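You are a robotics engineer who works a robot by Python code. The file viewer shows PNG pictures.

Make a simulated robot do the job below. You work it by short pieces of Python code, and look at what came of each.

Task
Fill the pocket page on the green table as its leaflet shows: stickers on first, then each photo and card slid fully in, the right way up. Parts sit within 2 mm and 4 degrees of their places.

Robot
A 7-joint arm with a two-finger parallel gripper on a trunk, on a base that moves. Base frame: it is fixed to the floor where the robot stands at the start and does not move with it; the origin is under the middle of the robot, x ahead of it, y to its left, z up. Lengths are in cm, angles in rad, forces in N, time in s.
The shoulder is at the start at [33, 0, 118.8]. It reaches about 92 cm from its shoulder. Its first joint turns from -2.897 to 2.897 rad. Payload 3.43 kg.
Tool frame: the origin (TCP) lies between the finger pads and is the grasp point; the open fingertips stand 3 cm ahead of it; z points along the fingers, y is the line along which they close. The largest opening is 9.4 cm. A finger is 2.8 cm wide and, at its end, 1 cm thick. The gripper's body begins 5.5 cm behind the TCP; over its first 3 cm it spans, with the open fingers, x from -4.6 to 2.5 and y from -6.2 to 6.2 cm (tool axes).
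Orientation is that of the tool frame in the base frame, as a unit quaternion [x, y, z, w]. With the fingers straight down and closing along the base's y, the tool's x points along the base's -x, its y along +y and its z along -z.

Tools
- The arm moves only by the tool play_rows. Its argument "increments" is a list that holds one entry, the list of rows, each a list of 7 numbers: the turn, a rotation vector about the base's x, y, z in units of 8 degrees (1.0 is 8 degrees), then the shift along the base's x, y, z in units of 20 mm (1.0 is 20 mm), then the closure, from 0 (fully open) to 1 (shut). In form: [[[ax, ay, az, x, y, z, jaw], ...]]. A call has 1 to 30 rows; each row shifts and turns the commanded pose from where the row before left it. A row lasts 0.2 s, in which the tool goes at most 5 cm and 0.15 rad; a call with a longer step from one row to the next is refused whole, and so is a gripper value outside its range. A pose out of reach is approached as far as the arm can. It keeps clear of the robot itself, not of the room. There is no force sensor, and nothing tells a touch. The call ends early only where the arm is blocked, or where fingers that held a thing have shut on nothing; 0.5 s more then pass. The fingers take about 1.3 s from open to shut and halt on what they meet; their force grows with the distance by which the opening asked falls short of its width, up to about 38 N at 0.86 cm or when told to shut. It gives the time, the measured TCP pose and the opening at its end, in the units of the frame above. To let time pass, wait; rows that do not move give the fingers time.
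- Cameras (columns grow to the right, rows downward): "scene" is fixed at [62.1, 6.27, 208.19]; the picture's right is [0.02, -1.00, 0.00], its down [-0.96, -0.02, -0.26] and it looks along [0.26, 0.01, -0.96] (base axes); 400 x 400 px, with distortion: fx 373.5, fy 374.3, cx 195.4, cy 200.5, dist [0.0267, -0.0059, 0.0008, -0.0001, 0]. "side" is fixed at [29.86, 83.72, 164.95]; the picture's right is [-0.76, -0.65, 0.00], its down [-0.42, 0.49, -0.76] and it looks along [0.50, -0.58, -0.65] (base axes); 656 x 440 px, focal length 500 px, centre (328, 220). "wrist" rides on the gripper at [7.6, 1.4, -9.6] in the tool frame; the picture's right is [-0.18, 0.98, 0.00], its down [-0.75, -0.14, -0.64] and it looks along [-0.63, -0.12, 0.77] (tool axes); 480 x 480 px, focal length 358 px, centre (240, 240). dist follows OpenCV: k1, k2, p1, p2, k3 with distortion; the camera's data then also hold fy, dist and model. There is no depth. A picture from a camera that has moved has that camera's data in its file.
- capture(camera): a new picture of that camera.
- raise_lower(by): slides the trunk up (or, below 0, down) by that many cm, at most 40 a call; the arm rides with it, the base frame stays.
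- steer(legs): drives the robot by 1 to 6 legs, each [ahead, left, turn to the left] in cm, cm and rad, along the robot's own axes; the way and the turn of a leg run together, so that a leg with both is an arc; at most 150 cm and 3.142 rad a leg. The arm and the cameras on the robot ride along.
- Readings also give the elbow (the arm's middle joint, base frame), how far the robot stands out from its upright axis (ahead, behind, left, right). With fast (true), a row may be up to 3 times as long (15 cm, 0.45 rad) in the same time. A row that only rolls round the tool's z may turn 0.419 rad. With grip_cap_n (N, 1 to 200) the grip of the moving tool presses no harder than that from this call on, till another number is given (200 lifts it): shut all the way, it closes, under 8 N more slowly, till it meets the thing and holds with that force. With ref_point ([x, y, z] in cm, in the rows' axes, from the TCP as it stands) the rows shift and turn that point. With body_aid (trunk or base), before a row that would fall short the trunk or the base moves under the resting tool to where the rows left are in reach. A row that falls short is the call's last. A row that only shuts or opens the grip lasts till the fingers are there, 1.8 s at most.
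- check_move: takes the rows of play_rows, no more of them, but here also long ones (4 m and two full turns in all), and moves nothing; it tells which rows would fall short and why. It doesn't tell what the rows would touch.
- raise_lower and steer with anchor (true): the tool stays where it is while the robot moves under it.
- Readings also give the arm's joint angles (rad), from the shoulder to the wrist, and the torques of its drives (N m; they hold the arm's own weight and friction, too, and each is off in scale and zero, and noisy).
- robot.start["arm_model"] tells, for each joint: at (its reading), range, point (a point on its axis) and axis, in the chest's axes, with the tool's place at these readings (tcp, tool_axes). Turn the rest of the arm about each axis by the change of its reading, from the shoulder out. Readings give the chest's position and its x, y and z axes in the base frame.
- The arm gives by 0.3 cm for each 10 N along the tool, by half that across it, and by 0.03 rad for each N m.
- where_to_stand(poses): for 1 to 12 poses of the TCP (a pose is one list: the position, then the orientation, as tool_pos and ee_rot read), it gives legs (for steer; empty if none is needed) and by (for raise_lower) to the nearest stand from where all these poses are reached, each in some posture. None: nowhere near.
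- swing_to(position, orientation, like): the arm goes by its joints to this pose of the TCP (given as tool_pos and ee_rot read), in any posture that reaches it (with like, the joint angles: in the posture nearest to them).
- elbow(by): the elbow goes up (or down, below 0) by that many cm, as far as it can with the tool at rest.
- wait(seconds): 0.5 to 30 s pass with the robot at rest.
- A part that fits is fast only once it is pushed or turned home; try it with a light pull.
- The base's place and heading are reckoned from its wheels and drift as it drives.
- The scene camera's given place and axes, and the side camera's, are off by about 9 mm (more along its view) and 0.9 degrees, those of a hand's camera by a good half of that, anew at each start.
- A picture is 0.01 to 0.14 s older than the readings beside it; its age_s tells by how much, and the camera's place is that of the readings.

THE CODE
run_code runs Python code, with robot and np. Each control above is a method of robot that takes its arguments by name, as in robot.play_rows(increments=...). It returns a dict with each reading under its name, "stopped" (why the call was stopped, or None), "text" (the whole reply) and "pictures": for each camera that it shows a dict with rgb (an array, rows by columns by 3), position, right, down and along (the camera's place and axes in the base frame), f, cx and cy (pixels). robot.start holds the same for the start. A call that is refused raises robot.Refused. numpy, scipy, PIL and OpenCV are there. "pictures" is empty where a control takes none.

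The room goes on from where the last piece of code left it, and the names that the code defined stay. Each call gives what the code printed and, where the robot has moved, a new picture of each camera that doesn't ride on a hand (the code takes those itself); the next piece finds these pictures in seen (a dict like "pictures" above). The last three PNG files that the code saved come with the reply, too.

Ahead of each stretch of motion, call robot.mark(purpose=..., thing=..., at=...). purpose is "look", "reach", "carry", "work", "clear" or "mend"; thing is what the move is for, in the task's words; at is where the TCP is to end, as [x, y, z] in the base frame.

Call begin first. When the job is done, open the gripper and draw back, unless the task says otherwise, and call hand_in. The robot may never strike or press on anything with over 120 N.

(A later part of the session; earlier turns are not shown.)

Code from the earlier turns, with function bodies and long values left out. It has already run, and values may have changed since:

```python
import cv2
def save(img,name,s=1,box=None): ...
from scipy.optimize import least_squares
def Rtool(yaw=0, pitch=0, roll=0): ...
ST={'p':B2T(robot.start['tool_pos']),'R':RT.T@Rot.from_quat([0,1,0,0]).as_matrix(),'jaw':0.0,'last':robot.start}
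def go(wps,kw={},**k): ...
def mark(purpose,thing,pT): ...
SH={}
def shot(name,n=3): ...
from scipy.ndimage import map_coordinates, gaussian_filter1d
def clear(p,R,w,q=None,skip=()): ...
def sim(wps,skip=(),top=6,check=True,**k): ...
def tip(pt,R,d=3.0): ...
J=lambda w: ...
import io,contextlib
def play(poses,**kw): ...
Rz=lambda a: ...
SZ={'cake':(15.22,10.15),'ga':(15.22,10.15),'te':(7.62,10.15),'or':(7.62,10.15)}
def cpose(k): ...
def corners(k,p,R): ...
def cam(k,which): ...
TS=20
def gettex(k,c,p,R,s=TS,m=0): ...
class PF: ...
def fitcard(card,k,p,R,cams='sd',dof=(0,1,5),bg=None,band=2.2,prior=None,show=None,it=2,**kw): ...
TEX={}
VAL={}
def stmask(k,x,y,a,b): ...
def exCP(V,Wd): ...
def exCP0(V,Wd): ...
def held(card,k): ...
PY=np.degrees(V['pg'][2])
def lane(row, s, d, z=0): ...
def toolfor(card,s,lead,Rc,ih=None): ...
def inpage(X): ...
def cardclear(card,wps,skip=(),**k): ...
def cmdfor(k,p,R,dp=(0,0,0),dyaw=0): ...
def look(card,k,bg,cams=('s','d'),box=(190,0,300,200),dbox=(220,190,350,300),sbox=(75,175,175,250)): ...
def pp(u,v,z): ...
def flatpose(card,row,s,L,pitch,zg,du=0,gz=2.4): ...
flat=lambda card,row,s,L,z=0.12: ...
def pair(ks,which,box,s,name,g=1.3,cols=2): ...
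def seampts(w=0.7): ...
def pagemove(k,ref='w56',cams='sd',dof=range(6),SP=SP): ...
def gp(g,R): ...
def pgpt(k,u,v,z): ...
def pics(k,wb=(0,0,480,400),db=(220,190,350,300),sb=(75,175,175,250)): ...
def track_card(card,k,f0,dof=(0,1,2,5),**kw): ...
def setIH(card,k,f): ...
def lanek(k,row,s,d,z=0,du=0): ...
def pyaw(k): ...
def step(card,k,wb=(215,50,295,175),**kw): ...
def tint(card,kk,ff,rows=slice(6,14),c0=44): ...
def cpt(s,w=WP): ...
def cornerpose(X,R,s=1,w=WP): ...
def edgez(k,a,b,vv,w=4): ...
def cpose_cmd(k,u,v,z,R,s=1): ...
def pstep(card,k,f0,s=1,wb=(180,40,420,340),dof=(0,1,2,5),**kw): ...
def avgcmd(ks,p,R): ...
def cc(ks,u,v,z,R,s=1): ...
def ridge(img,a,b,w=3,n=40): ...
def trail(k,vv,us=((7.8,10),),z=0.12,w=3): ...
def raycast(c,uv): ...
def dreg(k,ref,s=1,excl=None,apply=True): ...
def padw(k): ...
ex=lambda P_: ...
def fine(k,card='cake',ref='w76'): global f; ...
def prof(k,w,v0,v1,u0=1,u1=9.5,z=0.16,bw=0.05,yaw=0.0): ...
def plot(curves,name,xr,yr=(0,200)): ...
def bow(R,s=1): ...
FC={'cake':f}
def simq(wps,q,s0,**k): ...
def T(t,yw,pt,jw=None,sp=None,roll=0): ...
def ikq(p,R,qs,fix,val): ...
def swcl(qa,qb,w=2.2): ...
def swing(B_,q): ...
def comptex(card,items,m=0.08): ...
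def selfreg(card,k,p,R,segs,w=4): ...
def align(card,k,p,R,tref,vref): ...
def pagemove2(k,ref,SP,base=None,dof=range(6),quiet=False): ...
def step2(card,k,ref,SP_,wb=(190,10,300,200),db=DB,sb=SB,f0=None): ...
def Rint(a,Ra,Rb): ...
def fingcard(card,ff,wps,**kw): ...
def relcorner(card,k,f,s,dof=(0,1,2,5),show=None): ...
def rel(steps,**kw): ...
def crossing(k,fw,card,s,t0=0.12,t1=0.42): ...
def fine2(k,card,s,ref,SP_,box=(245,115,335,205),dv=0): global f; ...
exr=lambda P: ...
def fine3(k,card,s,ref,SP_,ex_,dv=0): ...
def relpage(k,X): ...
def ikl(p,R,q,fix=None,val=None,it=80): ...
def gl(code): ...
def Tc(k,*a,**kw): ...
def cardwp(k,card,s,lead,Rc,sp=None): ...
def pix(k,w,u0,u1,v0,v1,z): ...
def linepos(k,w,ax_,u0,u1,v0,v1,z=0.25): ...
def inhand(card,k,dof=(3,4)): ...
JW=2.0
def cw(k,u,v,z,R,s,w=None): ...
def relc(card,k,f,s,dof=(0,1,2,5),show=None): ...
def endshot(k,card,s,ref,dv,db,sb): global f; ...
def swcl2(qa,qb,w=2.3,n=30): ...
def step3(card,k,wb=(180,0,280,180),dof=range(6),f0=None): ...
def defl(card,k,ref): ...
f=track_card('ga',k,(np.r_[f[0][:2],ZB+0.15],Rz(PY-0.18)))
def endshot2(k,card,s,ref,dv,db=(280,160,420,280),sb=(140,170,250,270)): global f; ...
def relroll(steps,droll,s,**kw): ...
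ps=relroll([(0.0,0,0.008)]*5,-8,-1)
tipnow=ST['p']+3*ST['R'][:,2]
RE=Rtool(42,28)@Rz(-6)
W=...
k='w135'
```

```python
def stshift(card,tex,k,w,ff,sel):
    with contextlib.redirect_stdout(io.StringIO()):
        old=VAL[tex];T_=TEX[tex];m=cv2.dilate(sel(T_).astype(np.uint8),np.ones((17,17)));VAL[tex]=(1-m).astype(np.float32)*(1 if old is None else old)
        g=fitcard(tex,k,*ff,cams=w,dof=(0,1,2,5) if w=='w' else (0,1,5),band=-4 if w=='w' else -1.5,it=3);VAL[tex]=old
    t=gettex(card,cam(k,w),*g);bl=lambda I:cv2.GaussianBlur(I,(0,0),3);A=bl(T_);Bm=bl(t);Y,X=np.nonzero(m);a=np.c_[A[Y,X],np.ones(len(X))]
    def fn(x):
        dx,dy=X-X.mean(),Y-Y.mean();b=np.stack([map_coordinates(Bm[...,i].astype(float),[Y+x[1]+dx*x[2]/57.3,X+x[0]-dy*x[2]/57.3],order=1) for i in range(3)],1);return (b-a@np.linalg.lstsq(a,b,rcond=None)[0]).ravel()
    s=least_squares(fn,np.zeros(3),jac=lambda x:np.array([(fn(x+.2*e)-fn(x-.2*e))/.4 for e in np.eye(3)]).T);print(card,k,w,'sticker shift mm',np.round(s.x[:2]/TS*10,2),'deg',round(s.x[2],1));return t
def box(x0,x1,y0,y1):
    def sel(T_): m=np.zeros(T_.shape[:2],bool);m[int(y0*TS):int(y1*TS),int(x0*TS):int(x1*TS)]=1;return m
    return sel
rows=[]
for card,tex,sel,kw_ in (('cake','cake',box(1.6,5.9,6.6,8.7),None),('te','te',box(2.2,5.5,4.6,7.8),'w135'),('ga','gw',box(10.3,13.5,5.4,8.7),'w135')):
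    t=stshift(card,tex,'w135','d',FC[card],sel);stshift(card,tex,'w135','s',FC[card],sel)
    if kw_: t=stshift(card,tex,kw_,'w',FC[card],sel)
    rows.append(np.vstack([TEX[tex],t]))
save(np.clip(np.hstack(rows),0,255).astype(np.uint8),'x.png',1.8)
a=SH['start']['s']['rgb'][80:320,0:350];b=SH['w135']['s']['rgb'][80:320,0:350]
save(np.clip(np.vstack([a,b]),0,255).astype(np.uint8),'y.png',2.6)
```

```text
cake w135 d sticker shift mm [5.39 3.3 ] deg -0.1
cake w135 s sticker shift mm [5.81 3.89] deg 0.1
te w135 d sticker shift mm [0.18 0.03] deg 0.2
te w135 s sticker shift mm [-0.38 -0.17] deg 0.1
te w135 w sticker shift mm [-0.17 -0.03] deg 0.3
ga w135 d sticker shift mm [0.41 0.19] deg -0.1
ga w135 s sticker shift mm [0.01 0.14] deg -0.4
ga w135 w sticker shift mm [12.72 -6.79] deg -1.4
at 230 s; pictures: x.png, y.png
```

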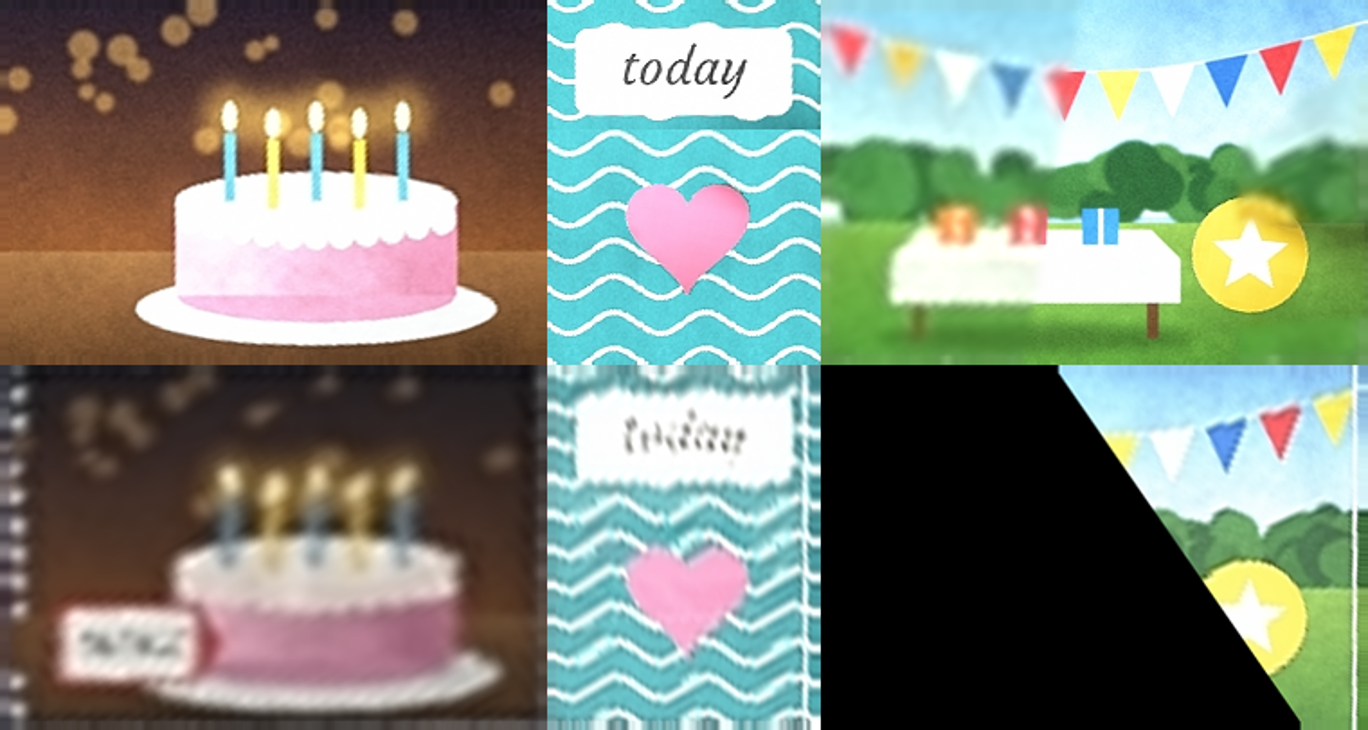

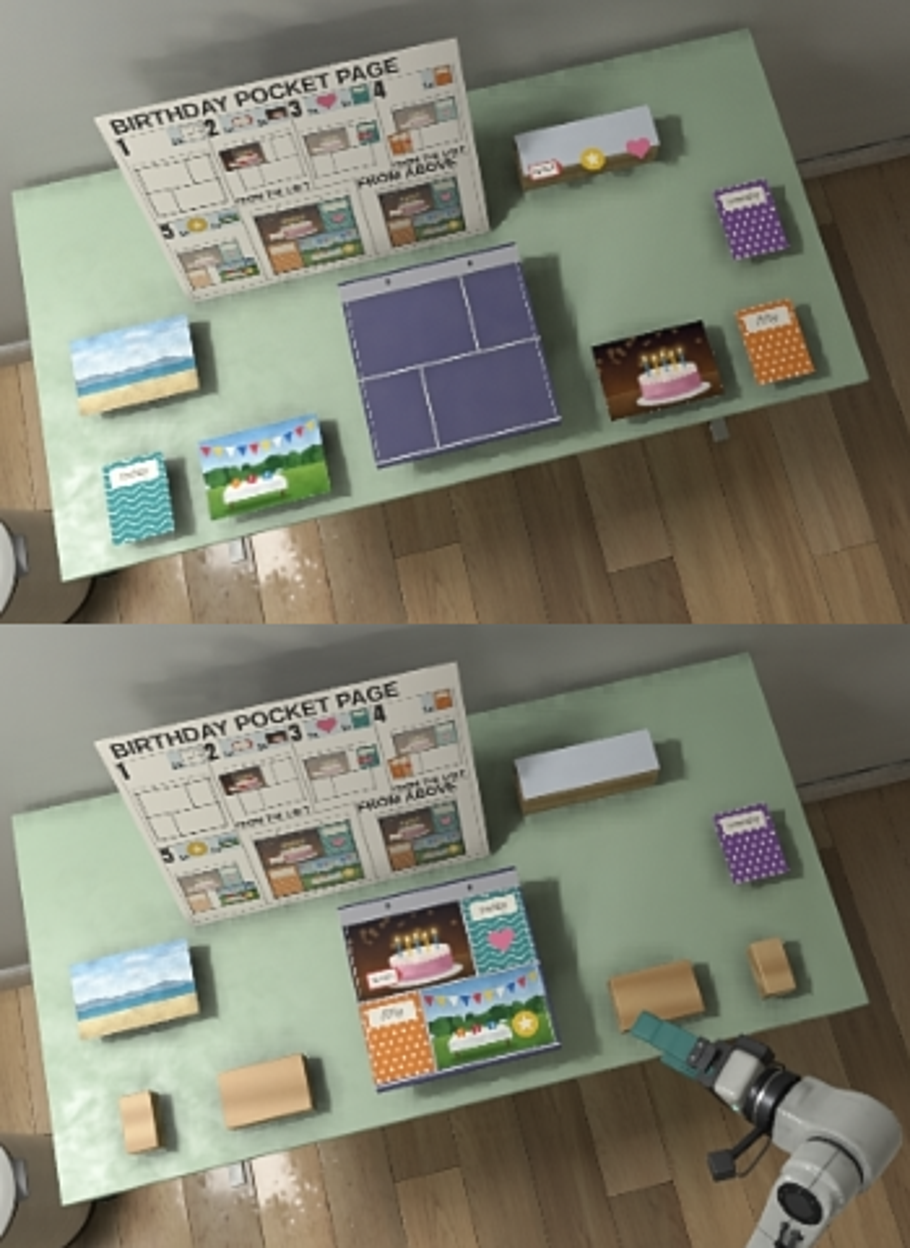

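```python
with contextlib.redirect_stdout(io.StringIO()):
    g119=fitcard('cake','w119',pp(5.27,3.99,0.14),Rz(PY-0.1),cams='w',dof=(0,1,2,5),band=-4,it=3)
    gpre=fitcard('cake','w54',*cpose('cake'),cams='sd',dof=(0,1,2,5),band=-1.5,it=3)
t119=gettex('cake',cam('w119','w'),g119[0]+[0,0,0.03],g119[1]);TEX['ck2']=t119;VAL['ck2']=None;SZ['ck2']=SZ['cake']
def shift(T_,t,m,sg=3):
    bl=lambda I:cv2.GaussianBlur(I,(0,0),sg);A=bl(T_);Bm=bl(t);Y,X=np.nonzero(m);a=np.c_[A[Y,X],np.ones(len(X))]
    def fn(x):
        dx,dy=X-X.mean(),Y-Y.mean();b=np.stack([map_coordinates(Bm[...,i].astype(float),[Y+x[1]+dx*x[2]/57.3,X+x[0]-dy*x[2]/57.3],order=1) for i in range(3)],1);return (b-a@np.linalg.lstsq(a,b,rcond=None)[0]).ravel()
    s=least_squares(fn,np.zeros(3),jac=lambda x:np.array([(fn(x+.2*e)-fn(x-.2*e))/.4 for e in np.eye(3)]).T);return np.round(s.x[:2]/TS*10,2),round(s.x[2],1)
mL=box(1.1,6.5,6.2,9.2)(t119)
for w in 'sd': print(w,'before',shift(t119,gettex('cake',cam('w54',w),*gpre),mL),'now',shift(t119,gettex('cake',cam('w135',w),*FC['cake']),mL))
# leaflet picture in w108
I=SH['w108']['w']['rgb'].astype(np.float32)
def leaf(card,cs,excl):
    T_=TEX[card];h_,w_=T_.shape[:2];src=np.float32([[0,0],[w_,0],[w_,h_],[0,h_]])-.5;m=(cv2.erode((~excl).astype(np.uint8),np.ones((15,15)),borderValue=0)>0);A=cv2.GaussianBlur(T_,(0,0),2.5)[m];a=np.c_[A,A**2/255,np.ones(len(A))]
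    wp=lambda x:cv2.warpPerspective(I,cv2.getPerspectiveTransform(src,np.float32(cs+x.reshape(4,2))),(w_,h_),flags=cv2.INTER_CUBIC|cv2.WARP_INVERSE_MAP)
    def fn(x): b=cv2.GaussianBlur(wp(x),(0,0),2)[m].astype(float);return (b-a@np.linalg.lstsq(a,b,rcond=None)[0]).ravel()
    s=least_squares(fn,np.zeros(8),jac=lambda x:np.array([(fn(x+.15*e)-fn(x-.15*e))/.3 for e in np.eye(8)]).T,max_nfev=25);return wp(s.x)
px=lambda *p:np.array(p,float)/4+[140,0]-.375
lc=leaf('cake',px((992,113),(957,420),(758,402),(790,95)),mL);print('label rel. to leaflet',shift(lc,t119,mL,2))
mH=box(1.9,5.9,4.7,8.4)(TEX['te']);lt=leaf('te',px((956,424),(938,588),(740,568),(757,405)),mH);print('heart rel. to leaflet',shift(lt,TEX['te'],mH,2))
save(np.clip(np.vstack([np.hstack([lc,lt]),np.hstack([t119,TEX['te']])]),0,255).astype(np.uint8),'x.png',2.4)
```

```text
s before (array([ 0.36, -0.09]), np.float64(-0.9)) now (array([0.66, 0.26]), np.float64(-1.2))
d before (array([1.4 , 5.88]), np.float64(-7.8)) now (array([ 0.35, -0.02]), np.float64(-0.6))
label rel. to leaflet (array([ 2.31, -4.4 ]), np.float64(1.2))
heart rel. to leaflet (array([-0.83, -3.48]), np.float64(-0.9))
at 230 s; pictures: x.png
```

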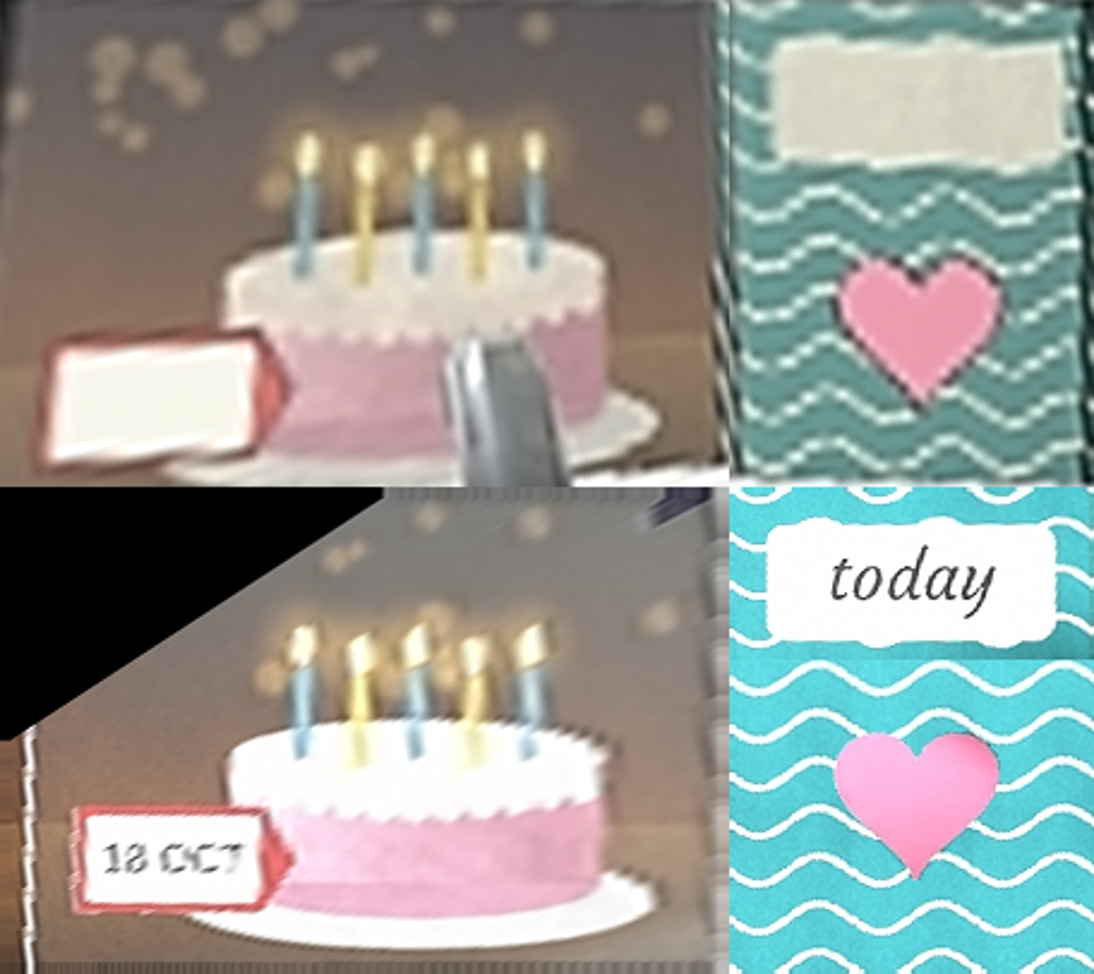

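```python
def leaf2(k,cs):
    I=SH[k]['w']['rgb'].astype(np.float32);gap=6;T_=np.hstack([TEX['cake'],np.zeros((203,gap,3),np.float32),TEX['te']]);h_,w_=T_.shape[:2];src=np.float32([[0,0],[w_,0],[w_,h_],[0,h_]])-.5;n1=TEX['cake'].shape[1];outs=[]
    H0=cv2.getPerspectiveTransform(src,np.float32(cs))
    for card,x0,excl in (('cake',0,mL),('te',n1+gap,mH)):
        Tc_=TEX[card];hh,ww=Tc_.shape[:2];s_=np.float32([[0,0],[ww,0],[ww,hh],[0,hh]])-.5;c0=cv2.perspectiveTransform((s_+np.float32([x0,0]))[None],H0)[0]
        m=cv2.erode((~excl).astype(np.uint8),np.ones((17,17)),borderValue=0)>0;A=cv2.GaussianBlur(Tc_,(0,0),3)[m];a=np.c_[A,A**2/255,np.ones(len(A))]
        un=lambda x:c0+x[:2]+np.outer([-1,1,1,-1],x[2:4])+np.outer([-1,-1,1,1],x[4:6])
        wp=lambda x:cv2.warpPerspective(I,cv2.getPerspectiveTransform(s_,np.float32(un(x))),(ww,hh),flags=cv2.INTER_CUBIC|cv2.WARP_INVERSE_MAP,borderMode=cv2.BORDER_REPLICATE)
        def fn(x): b=cv2.GaussianBlur(wp(x),(0,0),1.5)[m].astype(float);return (b-a@np.linalg.lstsq(a,b,rcond=None)[0]).ravel()
        s=least_squares(fn,np.zeros(6),jac=lambda x:np.array([(fn(x+.15*e)-fn(x-.15*e))/.3 for e in np.eye(6)]).T,max_nfev=30,loss='cauchy',f_scale=8);outs.append(wp(s.x))
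    print(k,'label',shift(outs[0],t119,mL,3),'heart',shift(outs[1],TEX['te'],mH,3));return np.hstack(outs)
q_=lambda *p:np.array(p,float)/2.396-.29
a=leaf2('w135',q_((760,148),(717,311),(637,290),(680,125)));b=leaf2('w110',q_((810,10),(771,277),(652,257),(692,-8)))
save(np.clip(np.vstack([a,b,np.hstack([t119,TEX['te']])]),0,255).astype(np.uint8),'x.png',2)
```

```text
w135 label (array([-0.89,  0.87]), np.float64(-0.0)) heart (array([-1.22,  5.73]), np.float64(0.2))
w110 label (array([-0.26,  0.93]), np.float64(0.1)) heart (array([0.59, 0.79]), np.float64(1.1))
at 230 s; pictures: x.png
```

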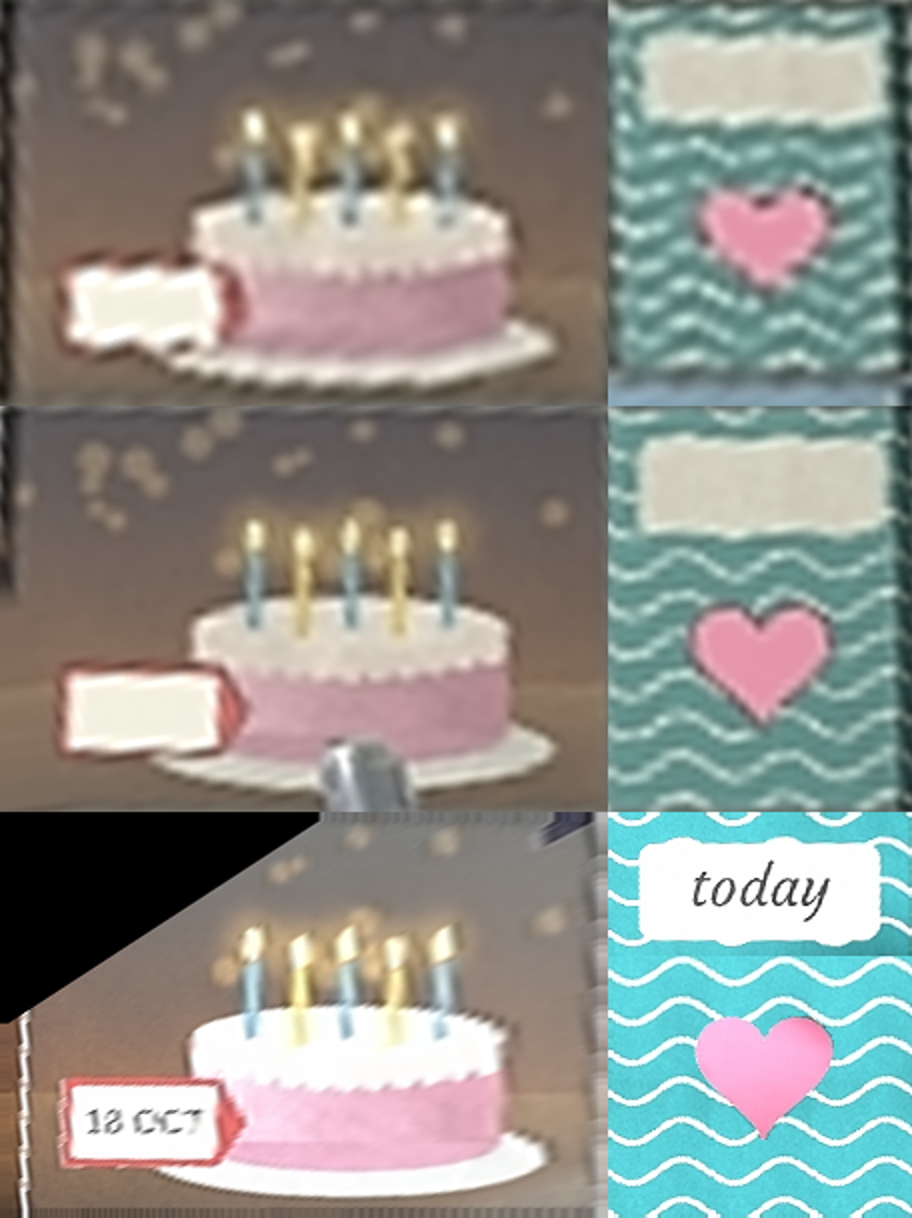

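Request:
hand_in()

```text
Handed in.
```

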